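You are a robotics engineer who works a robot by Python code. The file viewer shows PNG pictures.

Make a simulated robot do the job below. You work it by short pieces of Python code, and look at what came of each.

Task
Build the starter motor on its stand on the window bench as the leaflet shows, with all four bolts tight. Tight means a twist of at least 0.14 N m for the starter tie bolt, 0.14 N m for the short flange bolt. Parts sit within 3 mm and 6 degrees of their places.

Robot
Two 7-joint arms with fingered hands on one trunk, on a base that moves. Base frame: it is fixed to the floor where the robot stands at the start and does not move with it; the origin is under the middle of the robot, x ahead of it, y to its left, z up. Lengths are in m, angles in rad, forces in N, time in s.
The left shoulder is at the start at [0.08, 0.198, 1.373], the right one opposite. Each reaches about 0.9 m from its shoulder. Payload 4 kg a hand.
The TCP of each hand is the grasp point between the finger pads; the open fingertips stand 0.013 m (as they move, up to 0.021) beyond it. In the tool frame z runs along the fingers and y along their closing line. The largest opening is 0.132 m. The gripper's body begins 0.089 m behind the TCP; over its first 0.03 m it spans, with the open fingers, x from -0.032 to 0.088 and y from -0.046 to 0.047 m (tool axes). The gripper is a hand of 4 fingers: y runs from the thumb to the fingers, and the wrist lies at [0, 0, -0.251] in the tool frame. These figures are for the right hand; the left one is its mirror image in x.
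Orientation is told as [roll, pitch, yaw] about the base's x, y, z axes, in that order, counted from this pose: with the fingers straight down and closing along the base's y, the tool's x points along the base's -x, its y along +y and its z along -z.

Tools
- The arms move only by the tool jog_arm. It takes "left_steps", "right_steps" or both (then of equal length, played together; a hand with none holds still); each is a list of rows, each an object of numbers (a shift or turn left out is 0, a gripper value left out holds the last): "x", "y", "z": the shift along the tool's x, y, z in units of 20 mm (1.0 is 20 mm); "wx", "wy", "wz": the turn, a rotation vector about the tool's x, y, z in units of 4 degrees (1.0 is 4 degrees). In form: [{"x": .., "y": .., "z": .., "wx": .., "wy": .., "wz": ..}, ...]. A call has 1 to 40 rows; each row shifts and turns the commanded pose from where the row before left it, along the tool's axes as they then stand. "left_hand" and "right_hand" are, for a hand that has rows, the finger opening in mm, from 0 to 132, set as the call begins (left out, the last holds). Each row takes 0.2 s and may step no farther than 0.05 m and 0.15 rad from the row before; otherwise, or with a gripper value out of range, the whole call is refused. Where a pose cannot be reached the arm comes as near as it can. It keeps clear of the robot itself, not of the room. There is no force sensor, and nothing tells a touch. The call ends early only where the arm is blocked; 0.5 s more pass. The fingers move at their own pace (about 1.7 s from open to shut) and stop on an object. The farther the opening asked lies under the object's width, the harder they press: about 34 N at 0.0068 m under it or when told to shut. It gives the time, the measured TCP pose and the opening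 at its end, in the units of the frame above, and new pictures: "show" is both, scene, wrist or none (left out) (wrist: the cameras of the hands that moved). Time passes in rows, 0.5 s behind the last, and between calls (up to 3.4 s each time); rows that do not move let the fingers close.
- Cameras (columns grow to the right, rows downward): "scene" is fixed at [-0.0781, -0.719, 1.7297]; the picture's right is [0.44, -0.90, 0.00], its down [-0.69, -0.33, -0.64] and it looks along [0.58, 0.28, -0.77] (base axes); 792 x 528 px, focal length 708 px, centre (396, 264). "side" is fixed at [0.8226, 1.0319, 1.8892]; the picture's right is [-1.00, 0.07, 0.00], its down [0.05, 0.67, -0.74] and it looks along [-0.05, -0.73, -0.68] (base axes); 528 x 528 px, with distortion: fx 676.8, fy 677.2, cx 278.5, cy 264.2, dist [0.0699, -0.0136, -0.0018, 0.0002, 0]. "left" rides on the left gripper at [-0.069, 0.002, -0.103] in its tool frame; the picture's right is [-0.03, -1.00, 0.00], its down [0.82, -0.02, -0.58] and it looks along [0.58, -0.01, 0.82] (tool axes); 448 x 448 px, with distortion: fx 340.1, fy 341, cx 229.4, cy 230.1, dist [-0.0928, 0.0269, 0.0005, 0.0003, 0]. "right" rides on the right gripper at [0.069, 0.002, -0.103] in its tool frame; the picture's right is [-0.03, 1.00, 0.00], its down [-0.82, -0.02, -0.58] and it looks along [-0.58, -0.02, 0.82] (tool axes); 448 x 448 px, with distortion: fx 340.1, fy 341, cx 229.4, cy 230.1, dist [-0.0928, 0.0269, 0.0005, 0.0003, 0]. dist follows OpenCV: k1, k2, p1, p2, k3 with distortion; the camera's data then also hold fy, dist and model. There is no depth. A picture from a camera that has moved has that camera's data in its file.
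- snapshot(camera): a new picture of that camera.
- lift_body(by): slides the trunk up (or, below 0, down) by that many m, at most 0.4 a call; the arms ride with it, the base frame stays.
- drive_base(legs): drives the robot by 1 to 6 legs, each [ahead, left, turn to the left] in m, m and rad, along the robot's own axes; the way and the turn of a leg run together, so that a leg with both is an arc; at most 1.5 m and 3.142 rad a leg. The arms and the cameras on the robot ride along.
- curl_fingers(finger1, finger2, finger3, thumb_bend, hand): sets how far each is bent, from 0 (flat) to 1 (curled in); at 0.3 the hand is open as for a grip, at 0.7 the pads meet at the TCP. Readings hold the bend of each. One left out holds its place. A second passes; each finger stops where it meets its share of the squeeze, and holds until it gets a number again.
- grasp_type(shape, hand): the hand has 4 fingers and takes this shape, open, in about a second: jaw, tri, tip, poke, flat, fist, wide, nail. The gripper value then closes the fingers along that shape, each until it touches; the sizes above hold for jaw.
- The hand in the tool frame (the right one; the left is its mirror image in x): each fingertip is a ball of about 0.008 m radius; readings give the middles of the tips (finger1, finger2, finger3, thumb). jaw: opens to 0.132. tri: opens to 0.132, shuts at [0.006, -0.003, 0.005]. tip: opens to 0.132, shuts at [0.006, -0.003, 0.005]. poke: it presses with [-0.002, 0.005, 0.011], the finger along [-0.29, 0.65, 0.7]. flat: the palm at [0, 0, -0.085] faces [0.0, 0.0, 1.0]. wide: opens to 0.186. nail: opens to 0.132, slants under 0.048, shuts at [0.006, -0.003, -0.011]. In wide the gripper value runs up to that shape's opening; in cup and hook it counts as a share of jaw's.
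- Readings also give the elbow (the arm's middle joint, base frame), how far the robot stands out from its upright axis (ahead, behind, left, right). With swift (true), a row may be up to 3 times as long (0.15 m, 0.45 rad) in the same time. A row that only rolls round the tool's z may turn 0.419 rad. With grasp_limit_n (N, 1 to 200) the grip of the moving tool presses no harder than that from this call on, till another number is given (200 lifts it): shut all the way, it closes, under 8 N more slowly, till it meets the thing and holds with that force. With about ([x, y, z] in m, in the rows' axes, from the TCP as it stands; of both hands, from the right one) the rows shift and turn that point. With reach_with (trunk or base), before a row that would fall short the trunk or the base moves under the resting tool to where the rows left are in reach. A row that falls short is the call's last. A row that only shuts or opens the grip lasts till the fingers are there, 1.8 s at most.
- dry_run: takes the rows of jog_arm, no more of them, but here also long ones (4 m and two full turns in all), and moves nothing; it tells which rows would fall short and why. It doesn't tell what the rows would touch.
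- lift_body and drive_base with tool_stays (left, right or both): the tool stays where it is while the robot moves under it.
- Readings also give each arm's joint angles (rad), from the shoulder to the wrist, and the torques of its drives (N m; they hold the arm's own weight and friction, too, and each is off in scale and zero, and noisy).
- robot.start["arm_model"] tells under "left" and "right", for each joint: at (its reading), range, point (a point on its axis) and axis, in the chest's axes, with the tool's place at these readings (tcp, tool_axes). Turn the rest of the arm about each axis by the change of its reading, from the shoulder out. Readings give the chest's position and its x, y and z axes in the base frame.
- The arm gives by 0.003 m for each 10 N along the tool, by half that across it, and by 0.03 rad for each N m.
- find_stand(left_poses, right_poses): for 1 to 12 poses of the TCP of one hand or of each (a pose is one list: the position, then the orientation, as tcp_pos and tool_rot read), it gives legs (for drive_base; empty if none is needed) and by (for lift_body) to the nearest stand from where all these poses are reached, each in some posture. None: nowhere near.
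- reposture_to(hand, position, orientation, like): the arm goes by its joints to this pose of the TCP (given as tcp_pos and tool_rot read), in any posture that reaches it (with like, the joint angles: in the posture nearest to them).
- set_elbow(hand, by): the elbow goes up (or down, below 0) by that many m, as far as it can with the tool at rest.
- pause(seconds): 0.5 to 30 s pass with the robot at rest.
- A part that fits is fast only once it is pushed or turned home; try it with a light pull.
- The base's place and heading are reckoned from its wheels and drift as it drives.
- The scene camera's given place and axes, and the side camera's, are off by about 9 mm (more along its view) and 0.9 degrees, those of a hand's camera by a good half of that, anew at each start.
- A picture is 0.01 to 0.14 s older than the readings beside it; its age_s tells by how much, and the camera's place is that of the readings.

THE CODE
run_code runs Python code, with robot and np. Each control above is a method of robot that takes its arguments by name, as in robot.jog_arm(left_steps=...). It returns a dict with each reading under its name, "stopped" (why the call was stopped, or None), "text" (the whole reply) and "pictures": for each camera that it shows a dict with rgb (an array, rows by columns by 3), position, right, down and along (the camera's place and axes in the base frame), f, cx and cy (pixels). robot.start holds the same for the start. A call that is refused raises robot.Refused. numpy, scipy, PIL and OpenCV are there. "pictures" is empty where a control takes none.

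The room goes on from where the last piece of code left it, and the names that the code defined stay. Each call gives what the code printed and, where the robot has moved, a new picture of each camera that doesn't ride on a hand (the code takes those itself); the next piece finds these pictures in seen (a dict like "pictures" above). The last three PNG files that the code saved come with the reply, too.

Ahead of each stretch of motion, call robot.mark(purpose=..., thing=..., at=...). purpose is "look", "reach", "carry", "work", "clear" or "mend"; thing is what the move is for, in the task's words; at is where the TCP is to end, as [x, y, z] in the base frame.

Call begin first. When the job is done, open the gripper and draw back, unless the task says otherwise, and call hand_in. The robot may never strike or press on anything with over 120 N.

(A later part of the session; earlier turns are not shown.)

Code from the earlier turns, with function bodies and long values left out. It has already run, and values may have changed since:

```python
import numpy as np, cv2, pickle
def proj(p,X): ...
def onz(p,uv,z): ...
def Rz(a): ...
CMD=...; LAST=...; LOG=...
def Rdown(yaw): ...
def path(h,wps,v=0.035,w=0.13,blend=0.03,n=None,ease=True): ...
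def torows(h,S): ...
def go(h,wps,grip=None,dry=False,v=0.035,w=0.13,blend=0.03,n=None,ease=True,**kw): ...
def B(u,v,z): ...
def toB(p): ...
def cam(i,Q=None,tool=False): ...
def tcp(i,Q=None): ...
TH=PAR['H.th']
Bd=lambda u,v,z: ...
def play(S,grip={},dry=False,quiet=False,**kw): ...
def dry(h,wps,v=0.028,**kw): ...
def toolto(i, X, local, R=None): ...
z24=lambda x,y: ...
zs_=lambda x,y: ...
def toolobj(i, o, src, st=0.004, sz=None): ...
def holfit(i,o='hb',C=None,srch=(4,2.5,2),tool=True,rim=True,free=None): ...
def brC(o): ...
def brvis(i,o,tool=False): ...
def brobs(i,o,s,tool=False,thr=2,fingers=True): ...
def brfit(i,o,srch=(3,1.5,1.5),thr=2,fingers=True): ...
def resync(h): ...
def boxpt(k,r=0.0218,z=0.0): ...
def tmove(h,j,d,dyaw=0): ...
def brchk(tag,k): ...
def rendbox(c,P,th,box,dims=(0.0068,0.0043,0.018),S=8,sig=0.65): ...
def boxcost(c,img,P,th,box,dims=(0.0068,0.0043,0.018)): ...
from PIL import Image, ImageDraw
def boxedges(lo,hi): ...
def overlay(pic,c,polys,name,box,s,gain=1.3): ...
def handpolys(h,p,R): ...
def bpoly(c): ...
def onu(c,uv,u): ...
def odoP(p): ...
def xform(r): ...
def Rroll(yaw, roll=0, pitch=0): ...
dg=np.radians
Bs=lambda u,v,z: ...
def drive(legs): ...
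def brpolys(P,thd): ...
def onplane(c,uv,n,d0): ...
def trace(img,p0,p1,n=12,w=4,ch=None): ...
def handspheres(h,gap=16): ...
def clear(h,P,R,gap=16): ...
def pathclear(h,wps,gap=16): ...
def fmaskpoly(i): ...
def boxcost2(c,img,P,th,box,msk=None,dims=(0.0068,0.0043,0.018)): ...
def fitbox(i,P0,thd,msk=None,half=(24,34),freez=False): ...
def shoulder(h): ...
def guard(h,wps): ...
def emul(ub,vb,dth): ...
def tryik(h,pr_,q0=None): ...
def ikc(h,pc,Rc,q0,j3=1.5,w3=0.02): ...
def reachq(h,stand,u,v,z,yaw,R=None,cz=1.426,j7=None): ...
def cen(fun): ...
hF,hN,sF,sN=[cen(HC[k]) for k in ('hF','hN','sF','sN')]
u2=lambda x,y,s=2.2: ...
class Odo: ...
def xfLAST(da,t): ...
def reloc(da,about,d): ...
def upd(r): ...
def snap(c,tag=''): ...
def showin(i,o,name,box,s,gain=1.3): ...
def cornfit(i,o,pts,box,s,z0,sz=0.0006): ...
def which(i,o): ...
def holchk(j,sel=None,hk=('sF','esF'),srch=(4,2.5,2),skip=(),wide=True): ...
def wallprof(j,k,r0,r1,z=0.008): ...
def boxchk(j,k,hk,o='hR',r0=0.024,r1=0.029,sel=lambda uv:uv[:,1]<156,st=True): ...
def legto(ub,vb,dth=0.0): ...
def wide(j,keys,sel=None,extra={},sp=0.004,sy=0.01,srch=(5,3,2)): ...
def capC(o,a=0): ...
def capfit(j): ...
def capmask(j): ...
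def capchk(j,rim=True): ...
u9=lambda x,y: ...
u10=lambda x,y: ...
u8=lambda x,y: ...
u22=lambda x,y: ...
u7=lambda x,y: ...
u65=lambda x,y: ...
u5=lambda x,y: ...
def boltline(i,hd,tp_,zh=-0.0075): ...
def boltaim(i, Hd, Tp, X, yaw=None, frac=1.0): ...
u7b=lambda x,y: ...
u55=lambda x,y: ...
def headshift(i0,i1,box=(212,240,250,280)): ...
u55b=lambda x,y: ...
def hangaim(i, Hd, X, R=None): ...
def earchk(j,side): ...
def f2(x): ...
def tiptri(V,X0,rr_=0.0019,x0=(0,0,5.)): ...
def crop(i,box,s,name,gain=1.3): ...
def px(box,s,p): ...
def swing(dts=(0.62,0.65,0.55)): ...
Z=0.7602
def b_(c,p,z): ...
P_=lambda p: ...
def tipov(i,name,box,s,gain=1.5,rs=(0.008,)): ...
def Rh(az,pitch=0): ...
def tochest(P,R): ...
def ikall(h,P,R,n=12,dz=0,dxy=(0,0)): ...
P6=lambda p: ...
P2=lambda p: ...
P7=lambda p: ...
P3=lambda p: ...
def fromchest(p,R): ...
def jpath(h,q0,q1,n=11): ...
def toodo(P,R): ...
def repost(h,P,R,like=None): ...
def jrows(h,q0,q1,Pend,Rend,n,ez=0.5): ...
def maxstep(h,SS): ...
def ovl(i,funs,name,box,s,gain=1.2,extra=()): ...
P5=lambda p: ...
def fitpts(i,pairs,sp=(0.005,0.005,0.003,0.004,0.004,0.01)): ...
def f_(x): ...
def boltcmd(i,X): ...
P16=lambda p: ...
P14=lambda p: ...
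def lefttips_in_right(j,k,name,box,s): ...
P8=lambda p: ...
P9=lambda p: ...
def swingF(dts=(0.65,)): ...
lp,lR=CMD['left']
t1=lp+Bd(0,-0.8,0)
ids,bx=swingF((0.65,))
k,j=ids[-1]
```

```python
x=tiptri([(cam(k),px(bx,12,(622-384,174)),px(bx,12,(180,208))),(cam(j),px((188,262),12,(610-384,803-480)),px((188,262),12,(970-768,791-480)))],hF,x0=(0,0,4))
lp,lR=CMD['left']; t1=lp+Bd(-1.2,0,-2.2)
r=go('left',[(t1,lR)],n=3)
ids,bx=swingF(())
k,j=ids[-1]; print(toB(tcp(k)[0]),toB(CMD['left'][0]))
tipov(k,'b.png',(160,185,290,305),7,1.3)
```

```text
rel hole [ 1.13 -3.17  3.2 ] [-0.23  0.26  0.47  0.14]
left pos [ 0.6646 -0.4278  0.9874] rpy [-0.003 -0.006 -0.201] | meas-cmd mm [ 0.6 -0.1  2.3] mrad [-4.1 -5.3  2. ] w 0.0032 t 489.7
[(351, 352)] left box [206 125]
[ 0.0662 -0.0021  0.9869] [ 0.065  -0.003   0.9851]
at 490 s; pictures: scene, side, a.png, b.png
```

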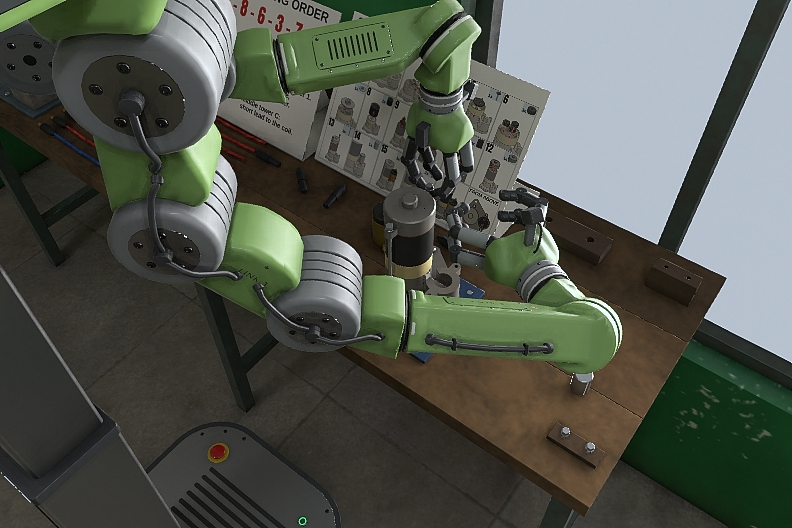

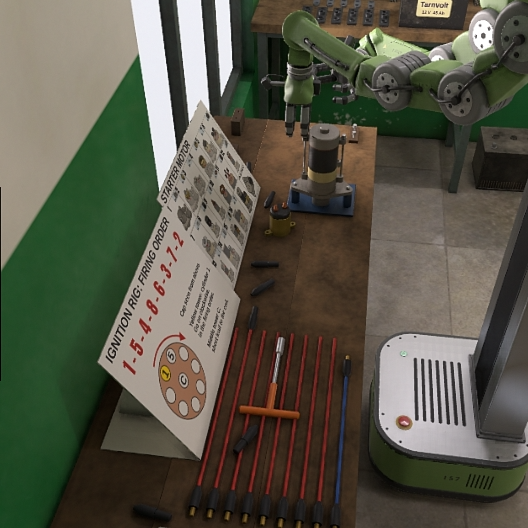

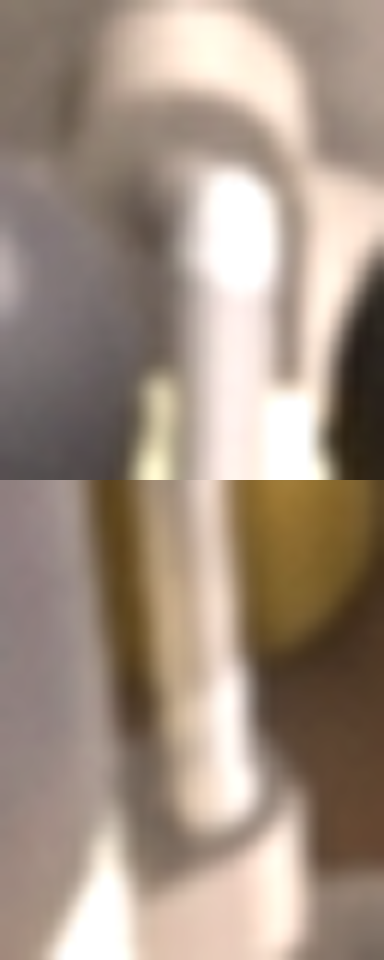

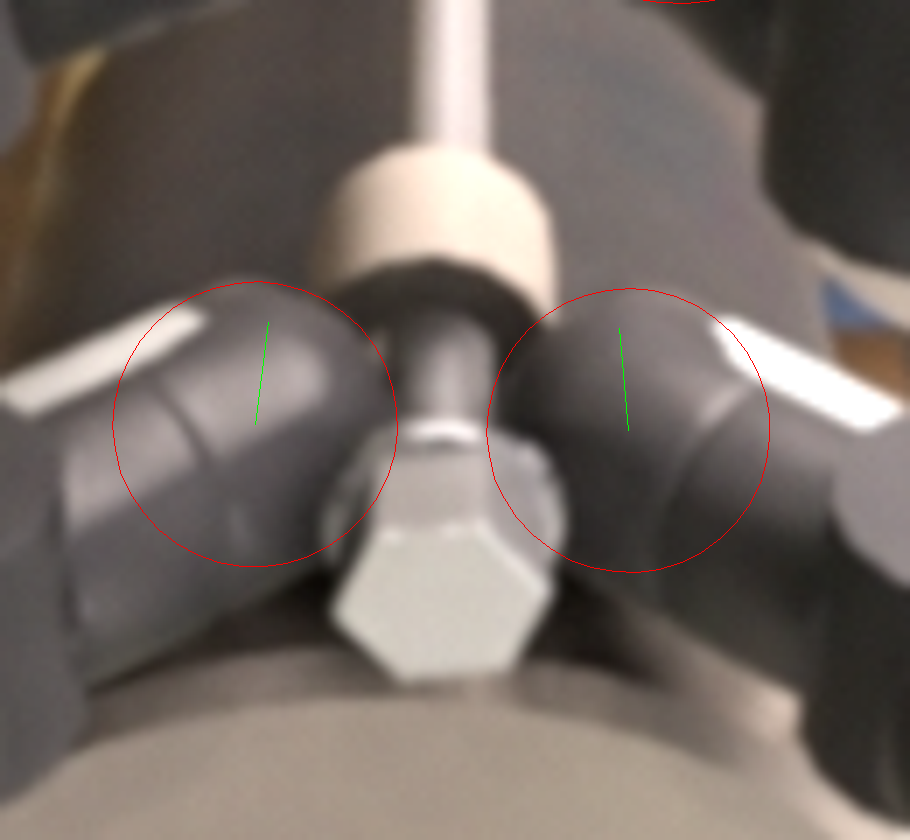

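```python
x=tiptri([(cam(k),px(bx,12,(226,167)),px(bx,12,(176,197))),(cam(j),px((188,262),12,(214,836-480)),px((188,262),12,(970-768,791-480)))],hF,x0=(0,0,1))
print(LAST['left_joint torques'],LAST['left_fingertips'])
```

```text
rel hole [-0.27 -2.77 -0.36] [-0.12  0.13  0.23  0.07]
[-0.34, 15.78, 13.31, 5.57, 0.09, -0.13, -0.05] [[-0.0184, 0.0103, 0.0049], [0.0183, 0.0108, 0.006], [0.0183, -0.0102, 0.0061], [-0.0181, -0.0104, 0.0049]]
at 490 s; pictures: none, as the robot has not moved
```

```python
lp,lR=CMD['left']; t1=lp+Bd(0,0,1.8); t2=t1+Bd(0,-2.6,0)
robot.mark(purpose='carry',thing='starter tie bolt',at=[float(x) for x in t2])
S_=path('left',[(t1,lR)],n=3)+[(t1+(t2-t1)*(i+1)/7,lR) for i in range(7)]
r=play({'left':S_},grip={'left':11})
ids,bx=swingF(())
k,j=ids[-1]; print(toB(tcp(k)[0]),toB(CMD['left'][0]))
tipov(k,'b.png',(160,185,290,305),7,1.3)
```

```text
left pos [ 0.665  -0.4296  0.9895] rpy [-0.003 -0.004 -0.201] | meas-cmd mm [1.6 0.7 2.6] mrad [-3.7 -3.3  2. ] w 0.0094 t 492.5
[(353, 354)] left box [203 123]
[ 0.0658 -0.0042  0.9894] [ 0.065  -0.0056  0.9869]
at 493 s; pictures: scene, side, a.png, b.png
```

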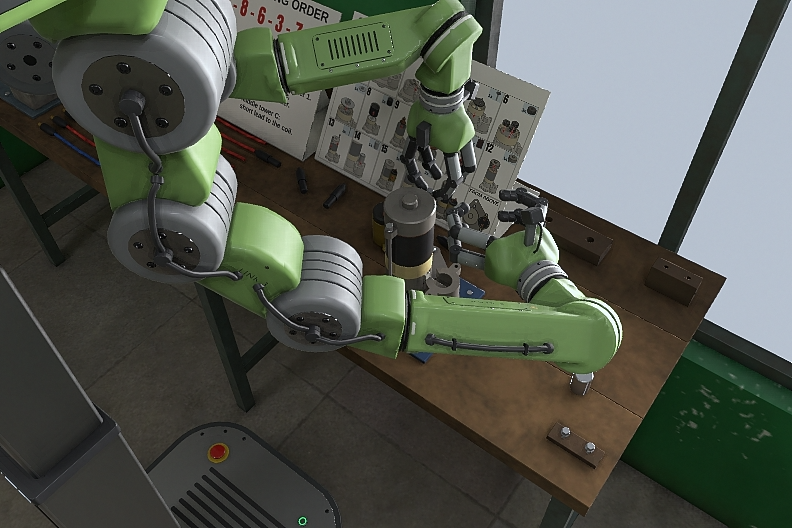

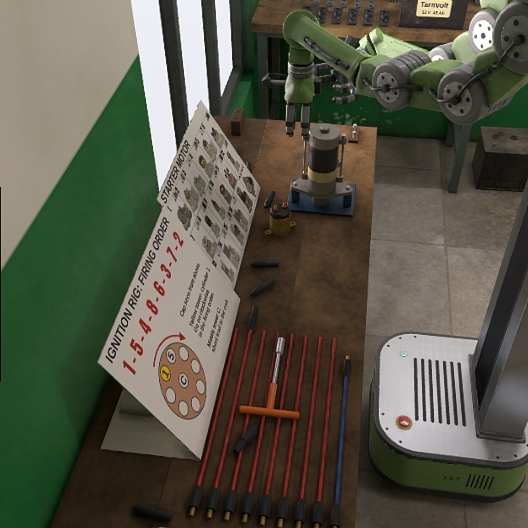

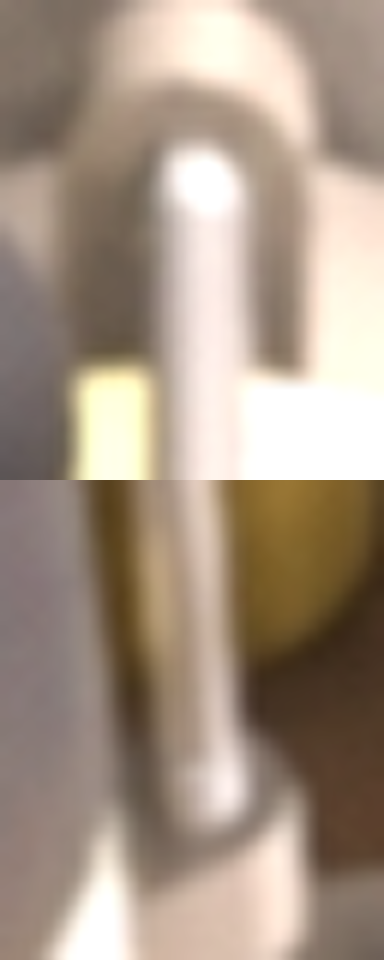

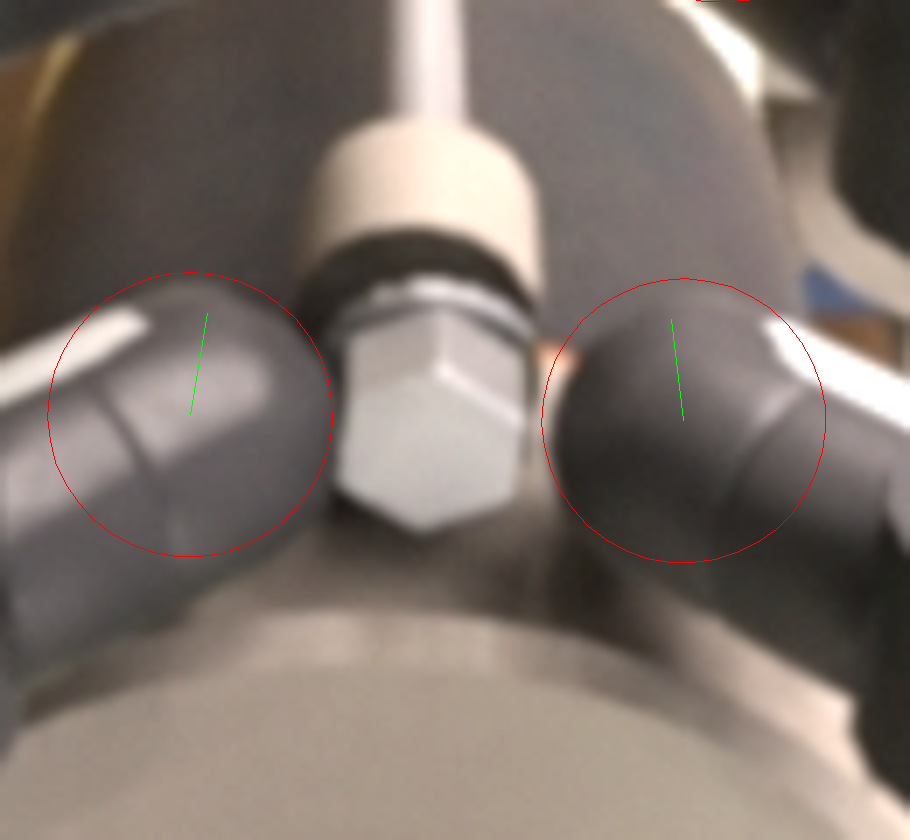

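```python
crop(160,(120,85,250,185),8,'a.png',1.8)
sd=snap('side'); im=np.clip(sd['rgb'][325:465,215:325]*1.5,0,255).astype(np.uint8); Image.fromarray(im).resize((110*7,140*7),Image.BICUBIC).save('b.png')
crop(322,(60,0,300,140),4,'c.png',1.2)
```

```text
at 493 s; pictures: a.png, b.png, c.png
```

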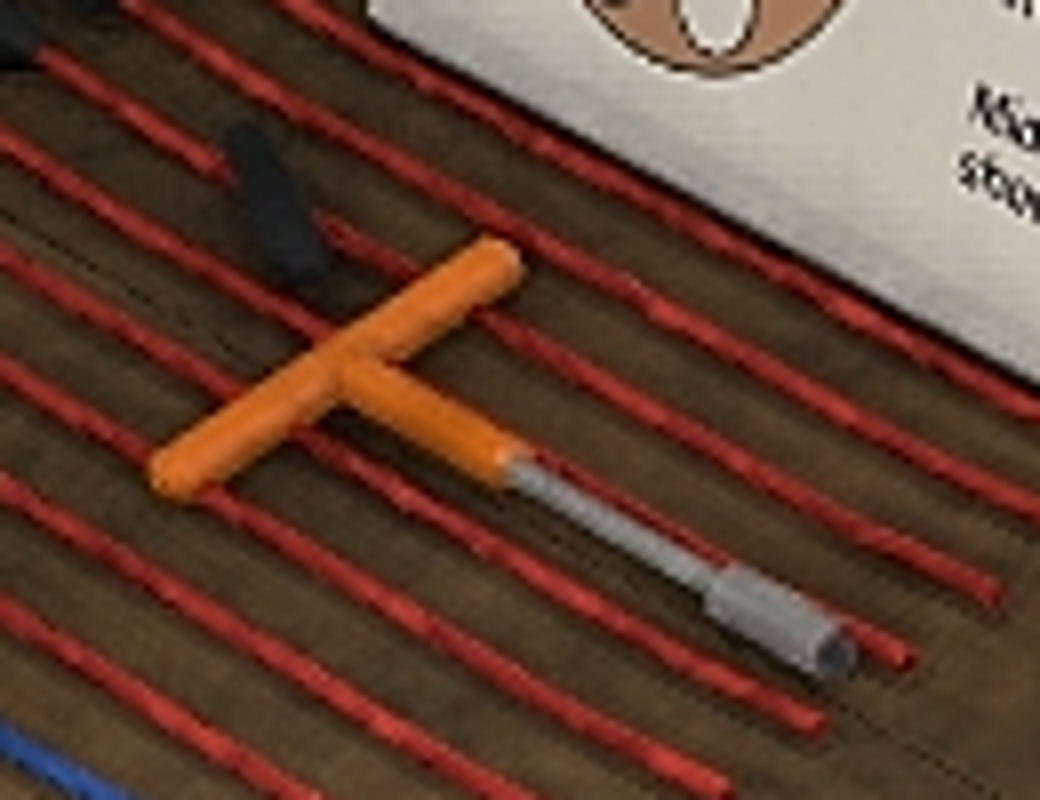

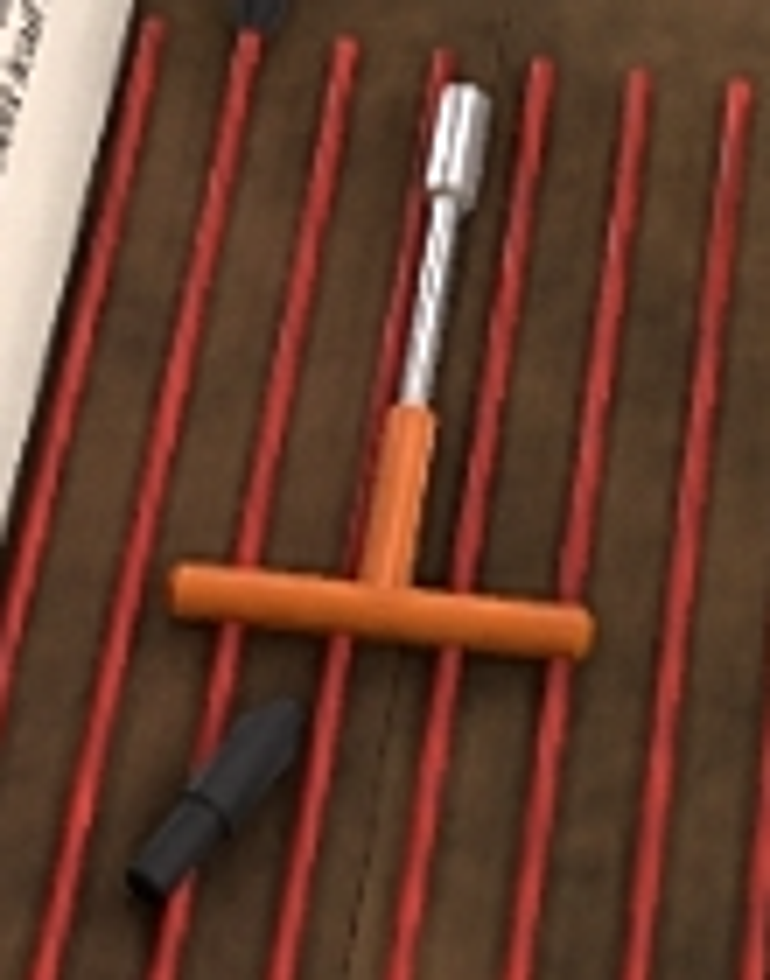

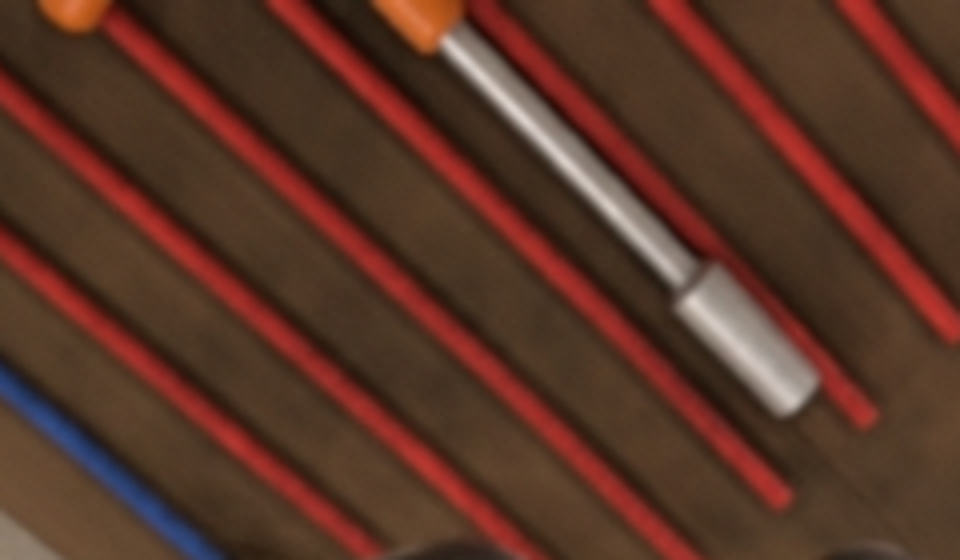

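```python
cs=cam(160); cl=cam(322); PS=lambda p:px((120,85),8,p); PL=lambda p:px((60,0),4,p)
def tri2(obs):
    A=np.zeros((3,3)); b=np.zeros(3)
    for c,p in obs:
        o=np.array(c['position']); d=onz(c,p,o[2]-0.2)-o; d/=np.linalg.norm(d); M=np.eye(3)-np.outer(d,d); A+=M; b+=M@o
    X=np.linalg.solve(A,b); return X,[np.round(np.array(proj(c,X)).ravel()-p,1) for c,p in obs]
for nm,ps,pl_ in [('socket end',(832,655),(803,397)),('socket back',(722,585),(697,285)),('handle end',(508,467),(443,32)),('bar near end',(170,478),(76,12)),('wire end1',(912,657),(870,422)),('wire end2',(820,722),(785,502))]:
    X,e=tri2([(cs,PS(ps)),(cl,PL(pl_))]); print(nm,np.round(toB(X)*1000,1),e)
for z in (0.767,0.774):
    print(z,[b_(cs,PS(p),z).tolist() for p in [(170,478),(503,262),(335,368),(832,655),(305,275),(240,130)]])
print('wires',[b_(cs,PS(p),0.7637).tolist() for p in [(210,500),(320,445),(320,328),(490,325),(500,220)]])
print('socket dia',np.linalg.norm(onz(cl,PL((783,415)),0.769)-onz(cl,PL((822,380)),0.769)),'handle dia',np.linalg.norm(onz(cl,PL((425,52)),0.772)-onz(cl,PL((463,14)),0.772)),'wire',np.linalg.norm(onz(cl,PL((862,431)),0.764)-onz(cl,PL((880,414)),0.764)))
```

```text
socket end [ 41.2 494.7 769. ] [array([ 0.8, -0.2]), array([-1.5,  0.3])]
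socket back [ 41.5 534.6 771. ] [array([ 0.9, -0.2]), array([-1.7,  0.4])]
handle end [ 40.6 616.3 769. ] [array([ 0.6, -0. ]), array([-1.3,  0.2])]
bar near end [-15.5 682.8 768.9] [array([1. , 0.2]), array([-2.2,  0.1])]
wire end1 [ 50.6 477.  770.7] [array([ 0.2, -0. ]), array([-0.3,  0.1])]
wire end2 [ 19.8 477.6 770.9] [array([ 0.3, -0.1]), array([-0.5,  0.1])]
0.767 [[-15.3, 687.0, 767.0], [98.2, 686.0, 767.0], [40.7, 687.5, 767.0], [41.1, 497.5, 767.0], [62.0, 724.8, 767.0], [93.7, 789.8, 767.0]]
0.774 [[-19.5, 678.8, 774.0], [93.1, 677.8, 774.0], [36.0, 679.3, 774.0], [36.4, 490.7, 774.0], [57.2, 716.4, 774.0], [88.6, 780.8, 774.0]]
wires [[-12.7, 675.5, 763.7], [19.4, 669.7, 763.7], [51.7, 707.8, 763.7], [80.2, 672.0, 763.7], [112.6, 704.6, 763.7]]
socket dia 0.013418948313702102 handle dia 0.012139906254062261 wire 0.006444559971098336
at 493 s; pictures: none, as the robot has not moved
```

```python
lp,lR=CMD['left']
RW=Rdown(TH+dg(180)); HW=B(0.038,0.682,0.812)
wl=[(lp+Bd(6,2,22),lR),(B(0.055,0.20,1.00),Rdown(TH+dg(55))),(B(0.045,0.48,0.92),Rdown(TH+dg(135))),(HW+[0,0,0.02],Rdown(TH+dg(179))),(HW,RW)]
guard('left',wl); r=dry('left',wl+[(B(0.038,0.682,0.768),RW)],v=0.04,w=0.14); pathclear('left',wl,30)
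print(reachq('left',(-0.43,0.18,0),0.038,0.682,0.768,180))
```

```text
guard (r,dz,margin) [(0.569, -0.426, 0.226), (0.442, -0.435, 0.105), (0.407, -0.515, 0.081), (0.491, -0.603, 0.111), (0.491, -0.623, 0.221)]
32 every row is in reach
wall/board/table min [228.  382.1 213.2] end [228.  383.8 235.2]
wall/board/table min [228.  245.1 226.3] end [274.5 245.1 226.3]
wall/board/table min [274.2 141.9 146.3] end [287.6 141.9 146.3]
wall/board/table min [287.6 111.5  58.3] end [303.  111.5  58.3]
wall/board/table min [303.  102.   38.3] end [303.  102.   38.3]
r=0.494 dir=38 q=[0.66 0.65 0.25 0.1  2.82 1.17 0.59] e=0.005
at 493 s; pictures: scene, side
```

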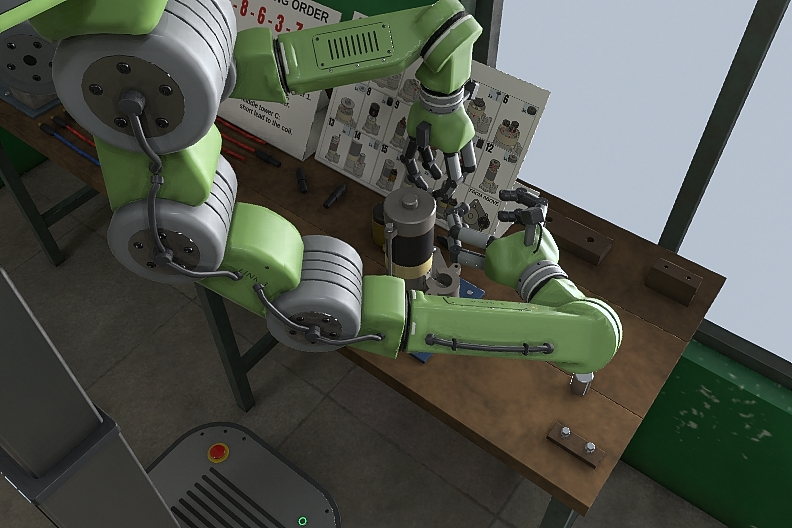

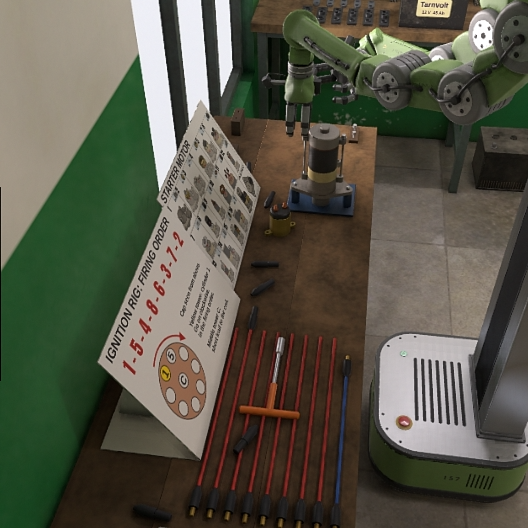

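```python
robot.mark(purpose='clear',thing='starter tie bolt',at=[float(x) for x in lp+Bd(6,2,22)])
r=upd(robot.grasp_type(shape='nail',hand='left'))
RW=Rroll(TH+dg(180),dg(6),0); print(Rz(-TH)@RW[:,2])
HW=B(0.038,0.678,0.808)
wl=[(lp+Bd(6,2,24),lR),(B(0.055,0.20,1.00),Rdown(TH+dg(55))),(B(0.045,0.48,0.92),Rroll(TH+dg(135),dg(3),0)),(HW+[0,0,0.02],Rroll(TH+dg(179),dg(6),0)),(HW,RW)]
robot.mark(purpose='reach',thing='socket wrench',at=[float(x) for x in HW])
r=go('left',wl,grip=22,v=0.04,w=0.14,blend=0.02)
k=snap('left','wrench hover')['id']; print(k,toB(tcp(k)[0]),r['left_joint angles'],r['chest position'],toB(np.array(r['right_tcp_pos'])))
crop(k,(0,0,448,448),2,'a.png',1.2)
```

```text
[-0.      0.1045 -0.9945]
left pos [0.7778 0.2442 0.8078] rpy [-0.098 -0.001  2.934] | meas-cmd mm [ 3.  -0.5 -0.2] mrad [-6.4  2.3 -4.6] w 0.0225 t 500.9
356 [0.0426 0.6783 0.8076] [0.607, 0.394, 0.15, 0.833, 2.597, 1.571, 0.515] [np.float64(0.2164941148657524), np.float64(-0.14426610363635822), np.float64(1.4334999999999998)] [ 0.0131 -0.11    1.0369]
at 501 s; pictures: scene, side, a.png
```

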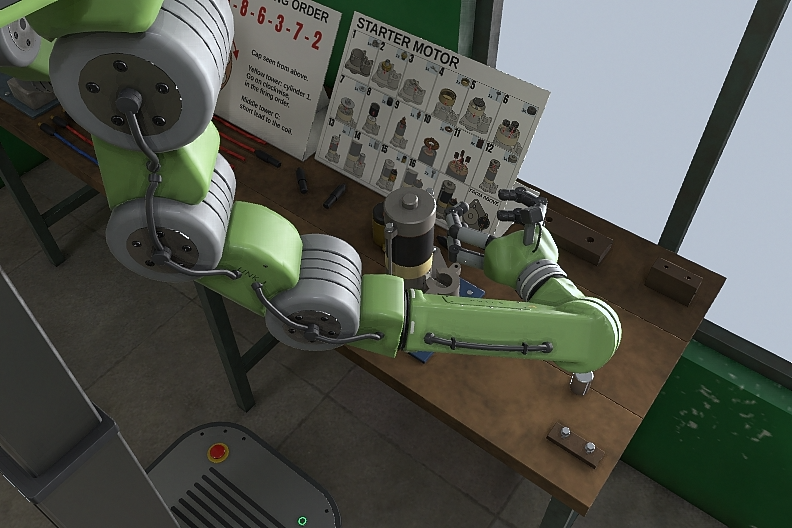

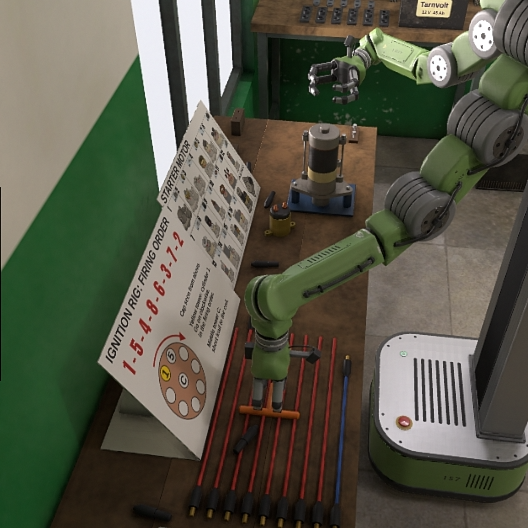

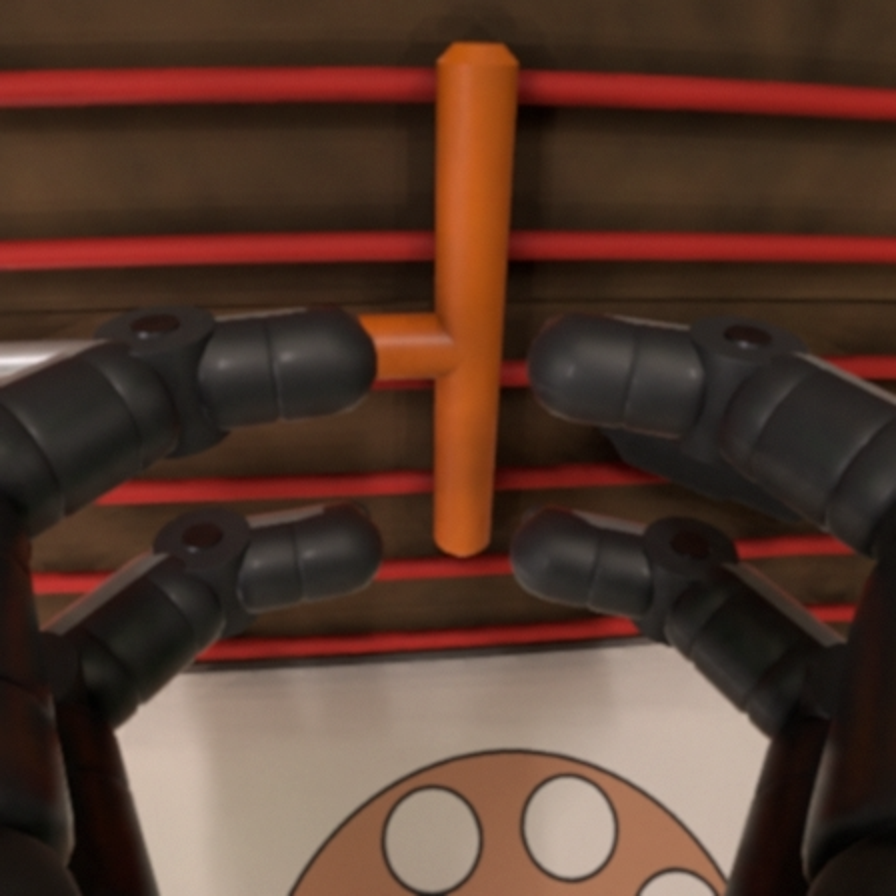

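```python
c=cam(k)
for z in (0.767,0.770,0.7737):
    A1=onz(c,P2((437,100)),z);A2=onz(c,P2((517,100)),z);B1=onz(c,P2((433,520)),z);B2=onz(c,P2((492,520)),z)
    print(z,'dia',np.linalg.norm(A1-A2)*1e3,np.linalg.norm(B1-B2)*1e3,'axis',np.round(toB((A1+A2)/2)*1e3,1),np.round(toB((B1+B2)/2)*1e3,1),'stem',b_(c,P2((400,314)),z),b_(c,P2((400,380)),z))
print('wires',[ (b_(c,P2((x,y0)),0.7635).tolist(),b_(c,P2((x,y1)),0.7635).tolist()) for x,y0,y1 in [(400,68,102),(400,232,260),(520,362,387),(400,474,497),(420,560,579)]])
X,e=tri2([(cs,PS((335,368))),(c,P2((470,345)))]); print(np.round(toB(X)*1000,1),e)
print('board bottom',b_(c,P2((420,660)),Z))
crop(k,(170,10,290,290),3.5,'a.png',1.8)
sd=seen['side']; im=np.clip(sd['rgb'][370:440,230:310]*1.6,0,255).astype(np.uint8); Image.fromarray(im).resize((80*10,70*10),Image.BICUBIC).save('b.png')
```

```text
0.767 dia 15.272269367792283 16.10122392517069 axis [ -5.3 686.5 767. ] [ 97.1 686.4 767. ] stem [ 37.9 671.  767. ] [ 54.2 670.6 767. ]
0.77 dia 14.947249269145576 15.758562251095697 axis [ -5.6 686.1 770. ] [ 94.6 686.  770. ] stem [ 36.6 670.9 770. ] [ 52.6 670.6 770. ]
0.7737 dia 14.546391147481254 15.335946186403154 axis [ -6.  685.6 773.7] [ 91.5 685.6 773.7] stem [ 35.1 670.9 773.7] [ 50.6 670.5 773.7]
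wires [([-10.3, 672.1, 763.5], [-4.4, 672.0, 763.5]), ([20.9, 671.5, 763.5], [26.9, 671.3, 763.5]), ([52.0, 699.4, 763.5], [58.8, 699.9, 763.5]), ([83.5, 670.0, 763.5], [91.1, 669.8, 763.5]), ([114.2, 674.9, 763.5], [121.7, 674.8, 763.5])]
[ 42.6 686.9 768.1] [array([ 0.8, -0.8]), array([ 0.8, -5.2])]
board bottom [162.5 674.5 760.2]
at 501 s; pictures: a.png, b.png
```

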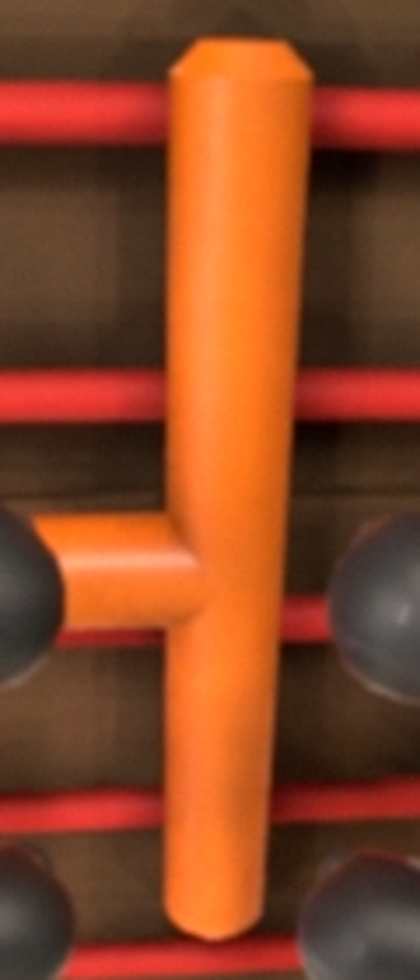

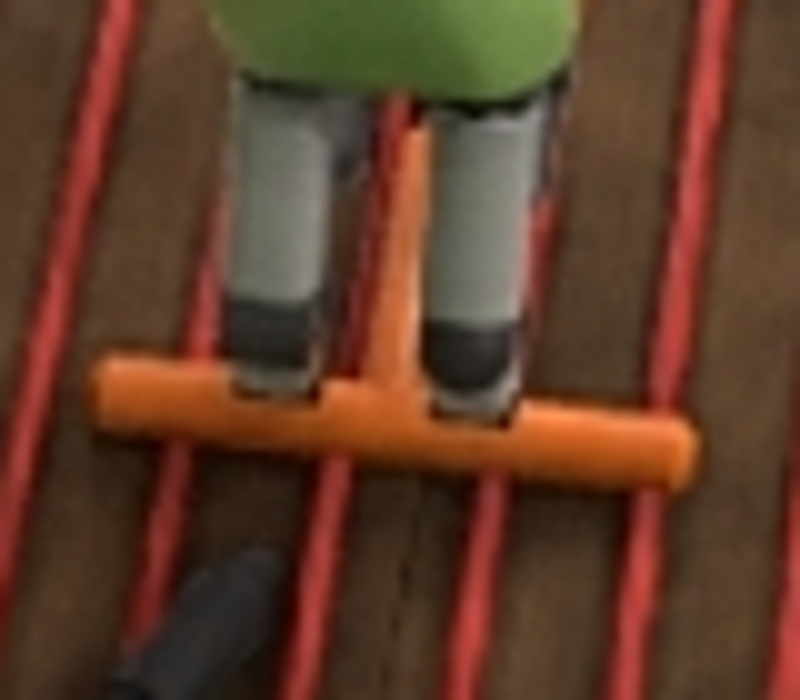

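```python
k0=k
tgt=toolto(k,B(0.044,0.6858,0.7737+0.009),[0,0,-0.004]); lR=CMD['left'][1]; print(toB(tgt))
robot.mark(purpose='reach',thing='socket wrench',at=[float(x) for x in tgt])
lp=CMD['left'][0]
r=go('left',[(np.r_[tgt[:2],lp[2]-0.012],lR),(tgt,lR)],n=5,blend=0.008)
k=snap('left','wrench low')['id']; print(k,toB(tcp(k)[0]),r['left_joint angles'],r['chest position'])
crop(k,(0,0,448,448),2,'a.png',1.5)
```

```text
[0.0394 0.6859 0.7791]
left pos [0.7805 0.2504 0.7789] rpy [-0.098 -0.003  2.934] | meas-cmd mm [ 2.7 -1.6 -0.2] mrad [-6.   4.3 -4.5] w 0.0225 t 502.3
357 [0.0434 0.6851 0.7788] [0.618, 0.525, 0.035, 0.674, 2.662, 1.393, 0.585] [np.float64(0.21669228256382564), np.float64(-0.1441625200303177), np.float64(1.4334999999999998)]
at 502 s; pictures: scene, side, a.png
```

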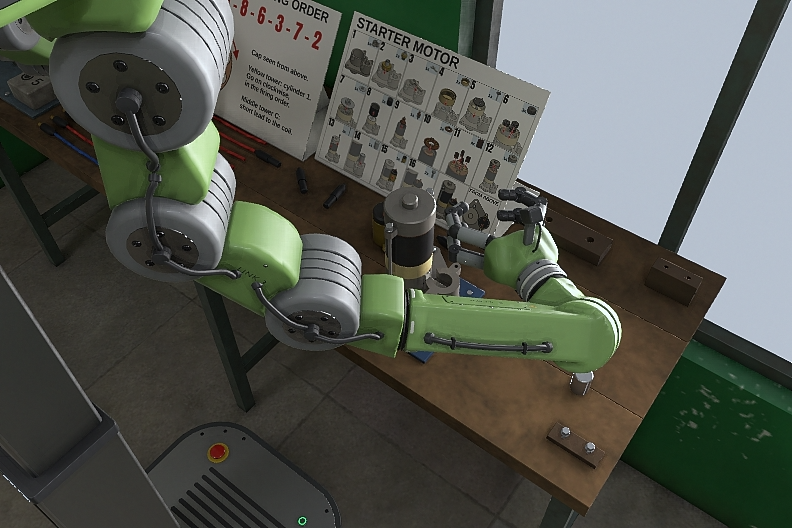

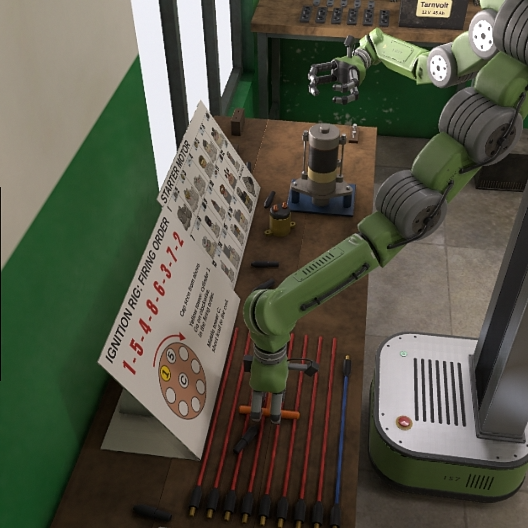

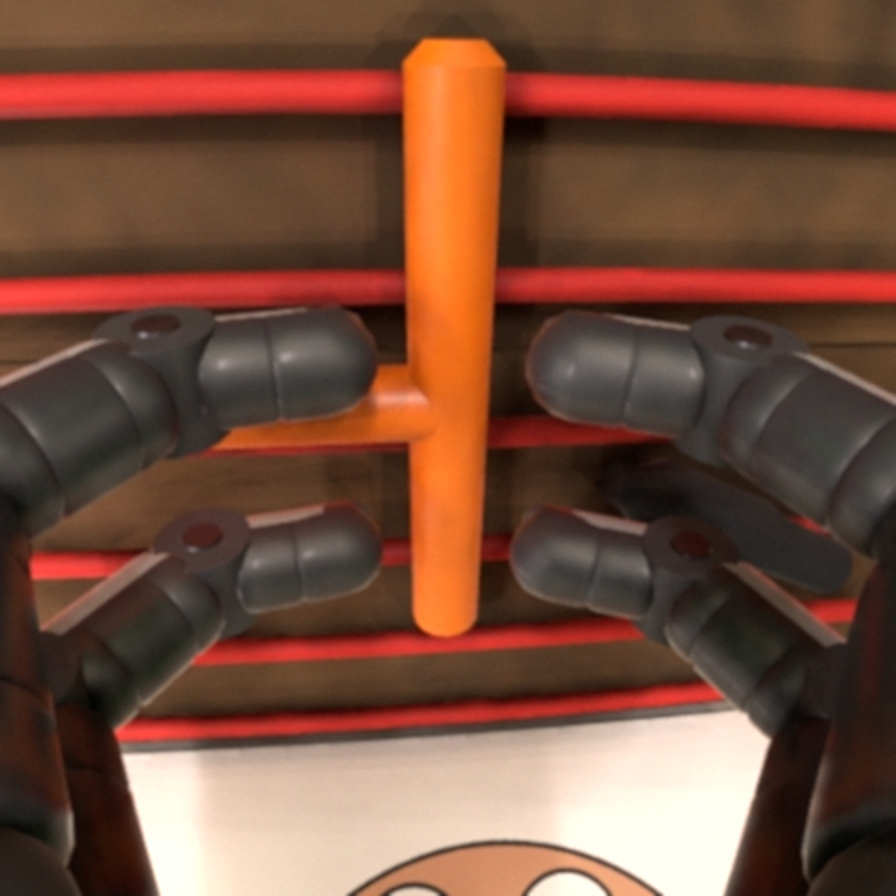

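```python
def edge_y(i,x,y0,y1,chan):
    im=LOG[i]['rgb'].astype(float); v_=chan(im[y0:y1,x-2:x+3].mean(1)); g=np.abs(np.gradient(v_)); m=np.argmax(g); w=g[max(m-2,0):m+3]; return y0+(np.arange(max(m-2,0),m+3)[:len(w)]*w).sum()/w.sum()
def edge_x(i,y,x0,x1,chan):
    im=LOG[i]['rgb'].astype(float); v_=chan(im[y-1:y+2,x0:x1].mean(0)); g=np.abs(np.gradient(v_)); m=np.argmax(g); w=g[max(m-2,0):m+3]; return x0+(np.arange(max(m-2,0),m+3)[:len(w)]*w).sum()/w.sum()
red=lambda a_:a_[...,0]-a_[...,2]
res={}
for i,xs,ys in [(k0,(239,231),(21,278)),(k,(227,222),(19,318))]:
    res[i]=[(xs[0],edge_y(i,xs[0],ys[0]-6,ys[0]+6,red)),(xs[1],edge_y(i,xs[1],ys[1]-5,ys[1]+3+(0 if i==k else 1),red))]
print(res)
for z in (0.7677,0.7737):
    print(z,[[b_(cam(i),res[i][0],z+0.004)[0],b_(cam(i),res[i][1],z+0.005)[0]] for i in (k0,k)])
# wires
wr={k0:[(195,42),(195,123),(200,243),(205,285)],k:[(185,46),(185,143),(198,276),(190,324)]}
rg=lambda a_:a_[...,0]-a_[...,1]
for i in (k0,k):
    o=[]
    for x,y in wr[i]:
        im=LOG[i]['rgb'].astype(float); v_=np.clip(rg(im[y-13:y+14,x-2:x+3].mean(1))-45,0,40); o.append(b_(cam(i),(x,y-13+(np.arange(27)*v_).sum()/v_.sum()),0.7632)[0])
    print(i,o)
for z in (0.7677,0.7737):
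  for i,rows in [(k0,((70,218,258),(230,217,248))),(k,((80,202,251),(290,207,239)))]:
    o=[]
    for y,x0,x1 in rows:
        A1=onz(cam(i),(edge_x(i,y,x0-5,x0+6,red),y),z); A2=onz(cam(i),(edge_x(i,y,x1-5,x1+6,red),y),z); o+= [np.linalg.norm(A1-A2)*1e3,toB((A1+A2)/2)[1]*1e3]
    print(z,i,np.round(o,2))
print('stem',[b_(cam(k),P2((392,364)),z)[0]/2+b_(cam(k),P2((392,441)),z)[0]/2 for z in (0.7677,0.7737)])
```

```text
{356: [(239, np.float64(20.922187171398527)), (231, np.float64(276.89718076285243))], 357: [(227, np.float64(19.003593890386345)), (222, np.float64(317.2371134020619))]}
0.7677 [[np.float64(-15.1), np.float64(104.5)], [np.float64(-15.9), np.float64(103.7)]]
0.7737 [[np.float64(-15.4), np.float64(99.0)], [np.float64(-16.1), np.float64(96.8)]]
356 [np.float64(-7.6), np.float64(24.0), np.float64(86.9), np.float64(118.3)]
357 [np.float64(-8.5), np.float64(22.9), np.float64(86.4), np.float64(117.6)]
0.7677 356 [ 14.9  686.29  15.25 686.43]
0.7677 357 [ 15.   686.08  15.07 686.08]
0.7737 356 [ 14.26 685.53  14.6  685.66]
0.7737 357 [ 14.19 685.5   14.26 685.5 ]
stem [np.float64(44.25), np.float64(40.85)]
at 502 s; pictures: none, as the robot has not moved
```

```python
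LW=0.190; RS=0.0075
tpl,tRl=tcp(k); lp,lR=LOG[k]['cmd']; offL=tpl-lp; print(offL*1000)
UW=0.0442; VB=0.6861
def wpose(e,phi,h,dr=0.0):
    e_=dg(e); v_=VB-LW+(LW+dr)*np.cos(e_)-RS*np.sin(e_); z_=Z+(LW+dr)*np.sin(e_)+RS*np.cos(e_)
    R=Rroll(TH+dg(180.2),dg(phi),0); return B(UW,v_,z_)+R[:,2]*(0.011-h),R
G0=wpose(0,2,0.0038); print(toB(G0[0]))
P1=[wpose(e,max(e,2),0.0038) for e in np.linspace(0,60,11)]
P2_=[wpose(e,ph,0.0045) for e,ph in [(66,60),(73,57),(79,51),(83,44),(86,37),(88,30),(89,23),(90,16),(90,9),(90,3),(90,0)]]
SS=[(P-offL,R) for P,R in P1+P2_]; print(maxstep('left',SS))
r=robot.dry_run(left_steps=torows('left',SS)); print(r['text'][:300])
print([np.round(s,2) for s in ikall('left',*P1[-1],n=1)],toB(P1[-1][0]-0.251*P1[-1][1][:,2]))
```

```text
[ 3.782  -1.5142 -0.2651]
[0.0442 0.6864 0.7605]
[np.float64(0.023296922974724087), np.float64(0.12217304763960318)]
every row is in reach
left fingertips at the last pose, as now bent (base frame): [[0.72, 0.034, 0.955], [0.755, 0.027, 0.956], [0.763, 0.064, 0.955], [0.728, 0.072, 0.955]]
[array([-0.02, -0.17,  1.1 ,  0.27,  1.56,  1.69,  1.4 ])] [0.0449 0.3735 1.0504]
at 502 s; pictures: scene, side
```

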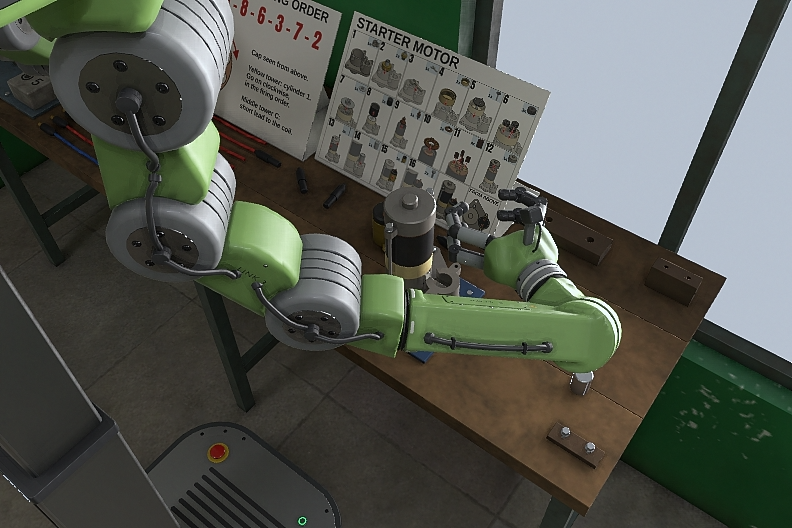

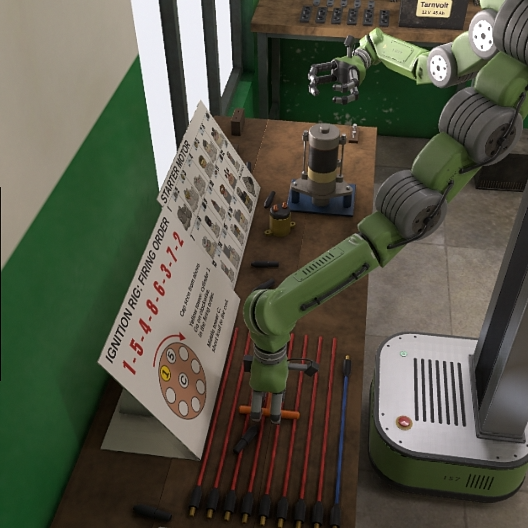

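```python
robot.mark(purpose='reach',thing='socket wrench',at=[float(x) for x in G0[0]])
r=go('left',[(G0[0]-offL+[0,0,0.0003],G0[1])],n=5)
k=snap('left','wrench astride')['id']; print(k,toB(tcp(k)[0]),r['left_joint angles'],r['left_joint torques'],np.round(np.array(r['left_fingertips'])*1000,1).tolist())
tipov(k,'a.png',(100,100,350,340),4,1.6)
```

```text
left pos [0.7815 0.2521 0.7603] rpy [-0.034  0.005  2.945] | meas-cmd mm [ 2.6 -1.  -0.8] mrad [-1.9 -4.7  3. ] w 0.0224 t 503.9
358 [0.0446 0.6865 0.7607] [0.648, 0.827, -0.178, 0.353, 2.803, 1.147, 0.634] [-0.88, 12.04, 9.4, 3.63, -0.01, -0.25, -0.04] [[-17.6, 18.8, -10.8], [18.0, 19.0, -10.8], [18.2, -18.4, -10.7], [-18.6, -20.0, -11.6]]
at 504 s; pictures: scene, side, a.png
```

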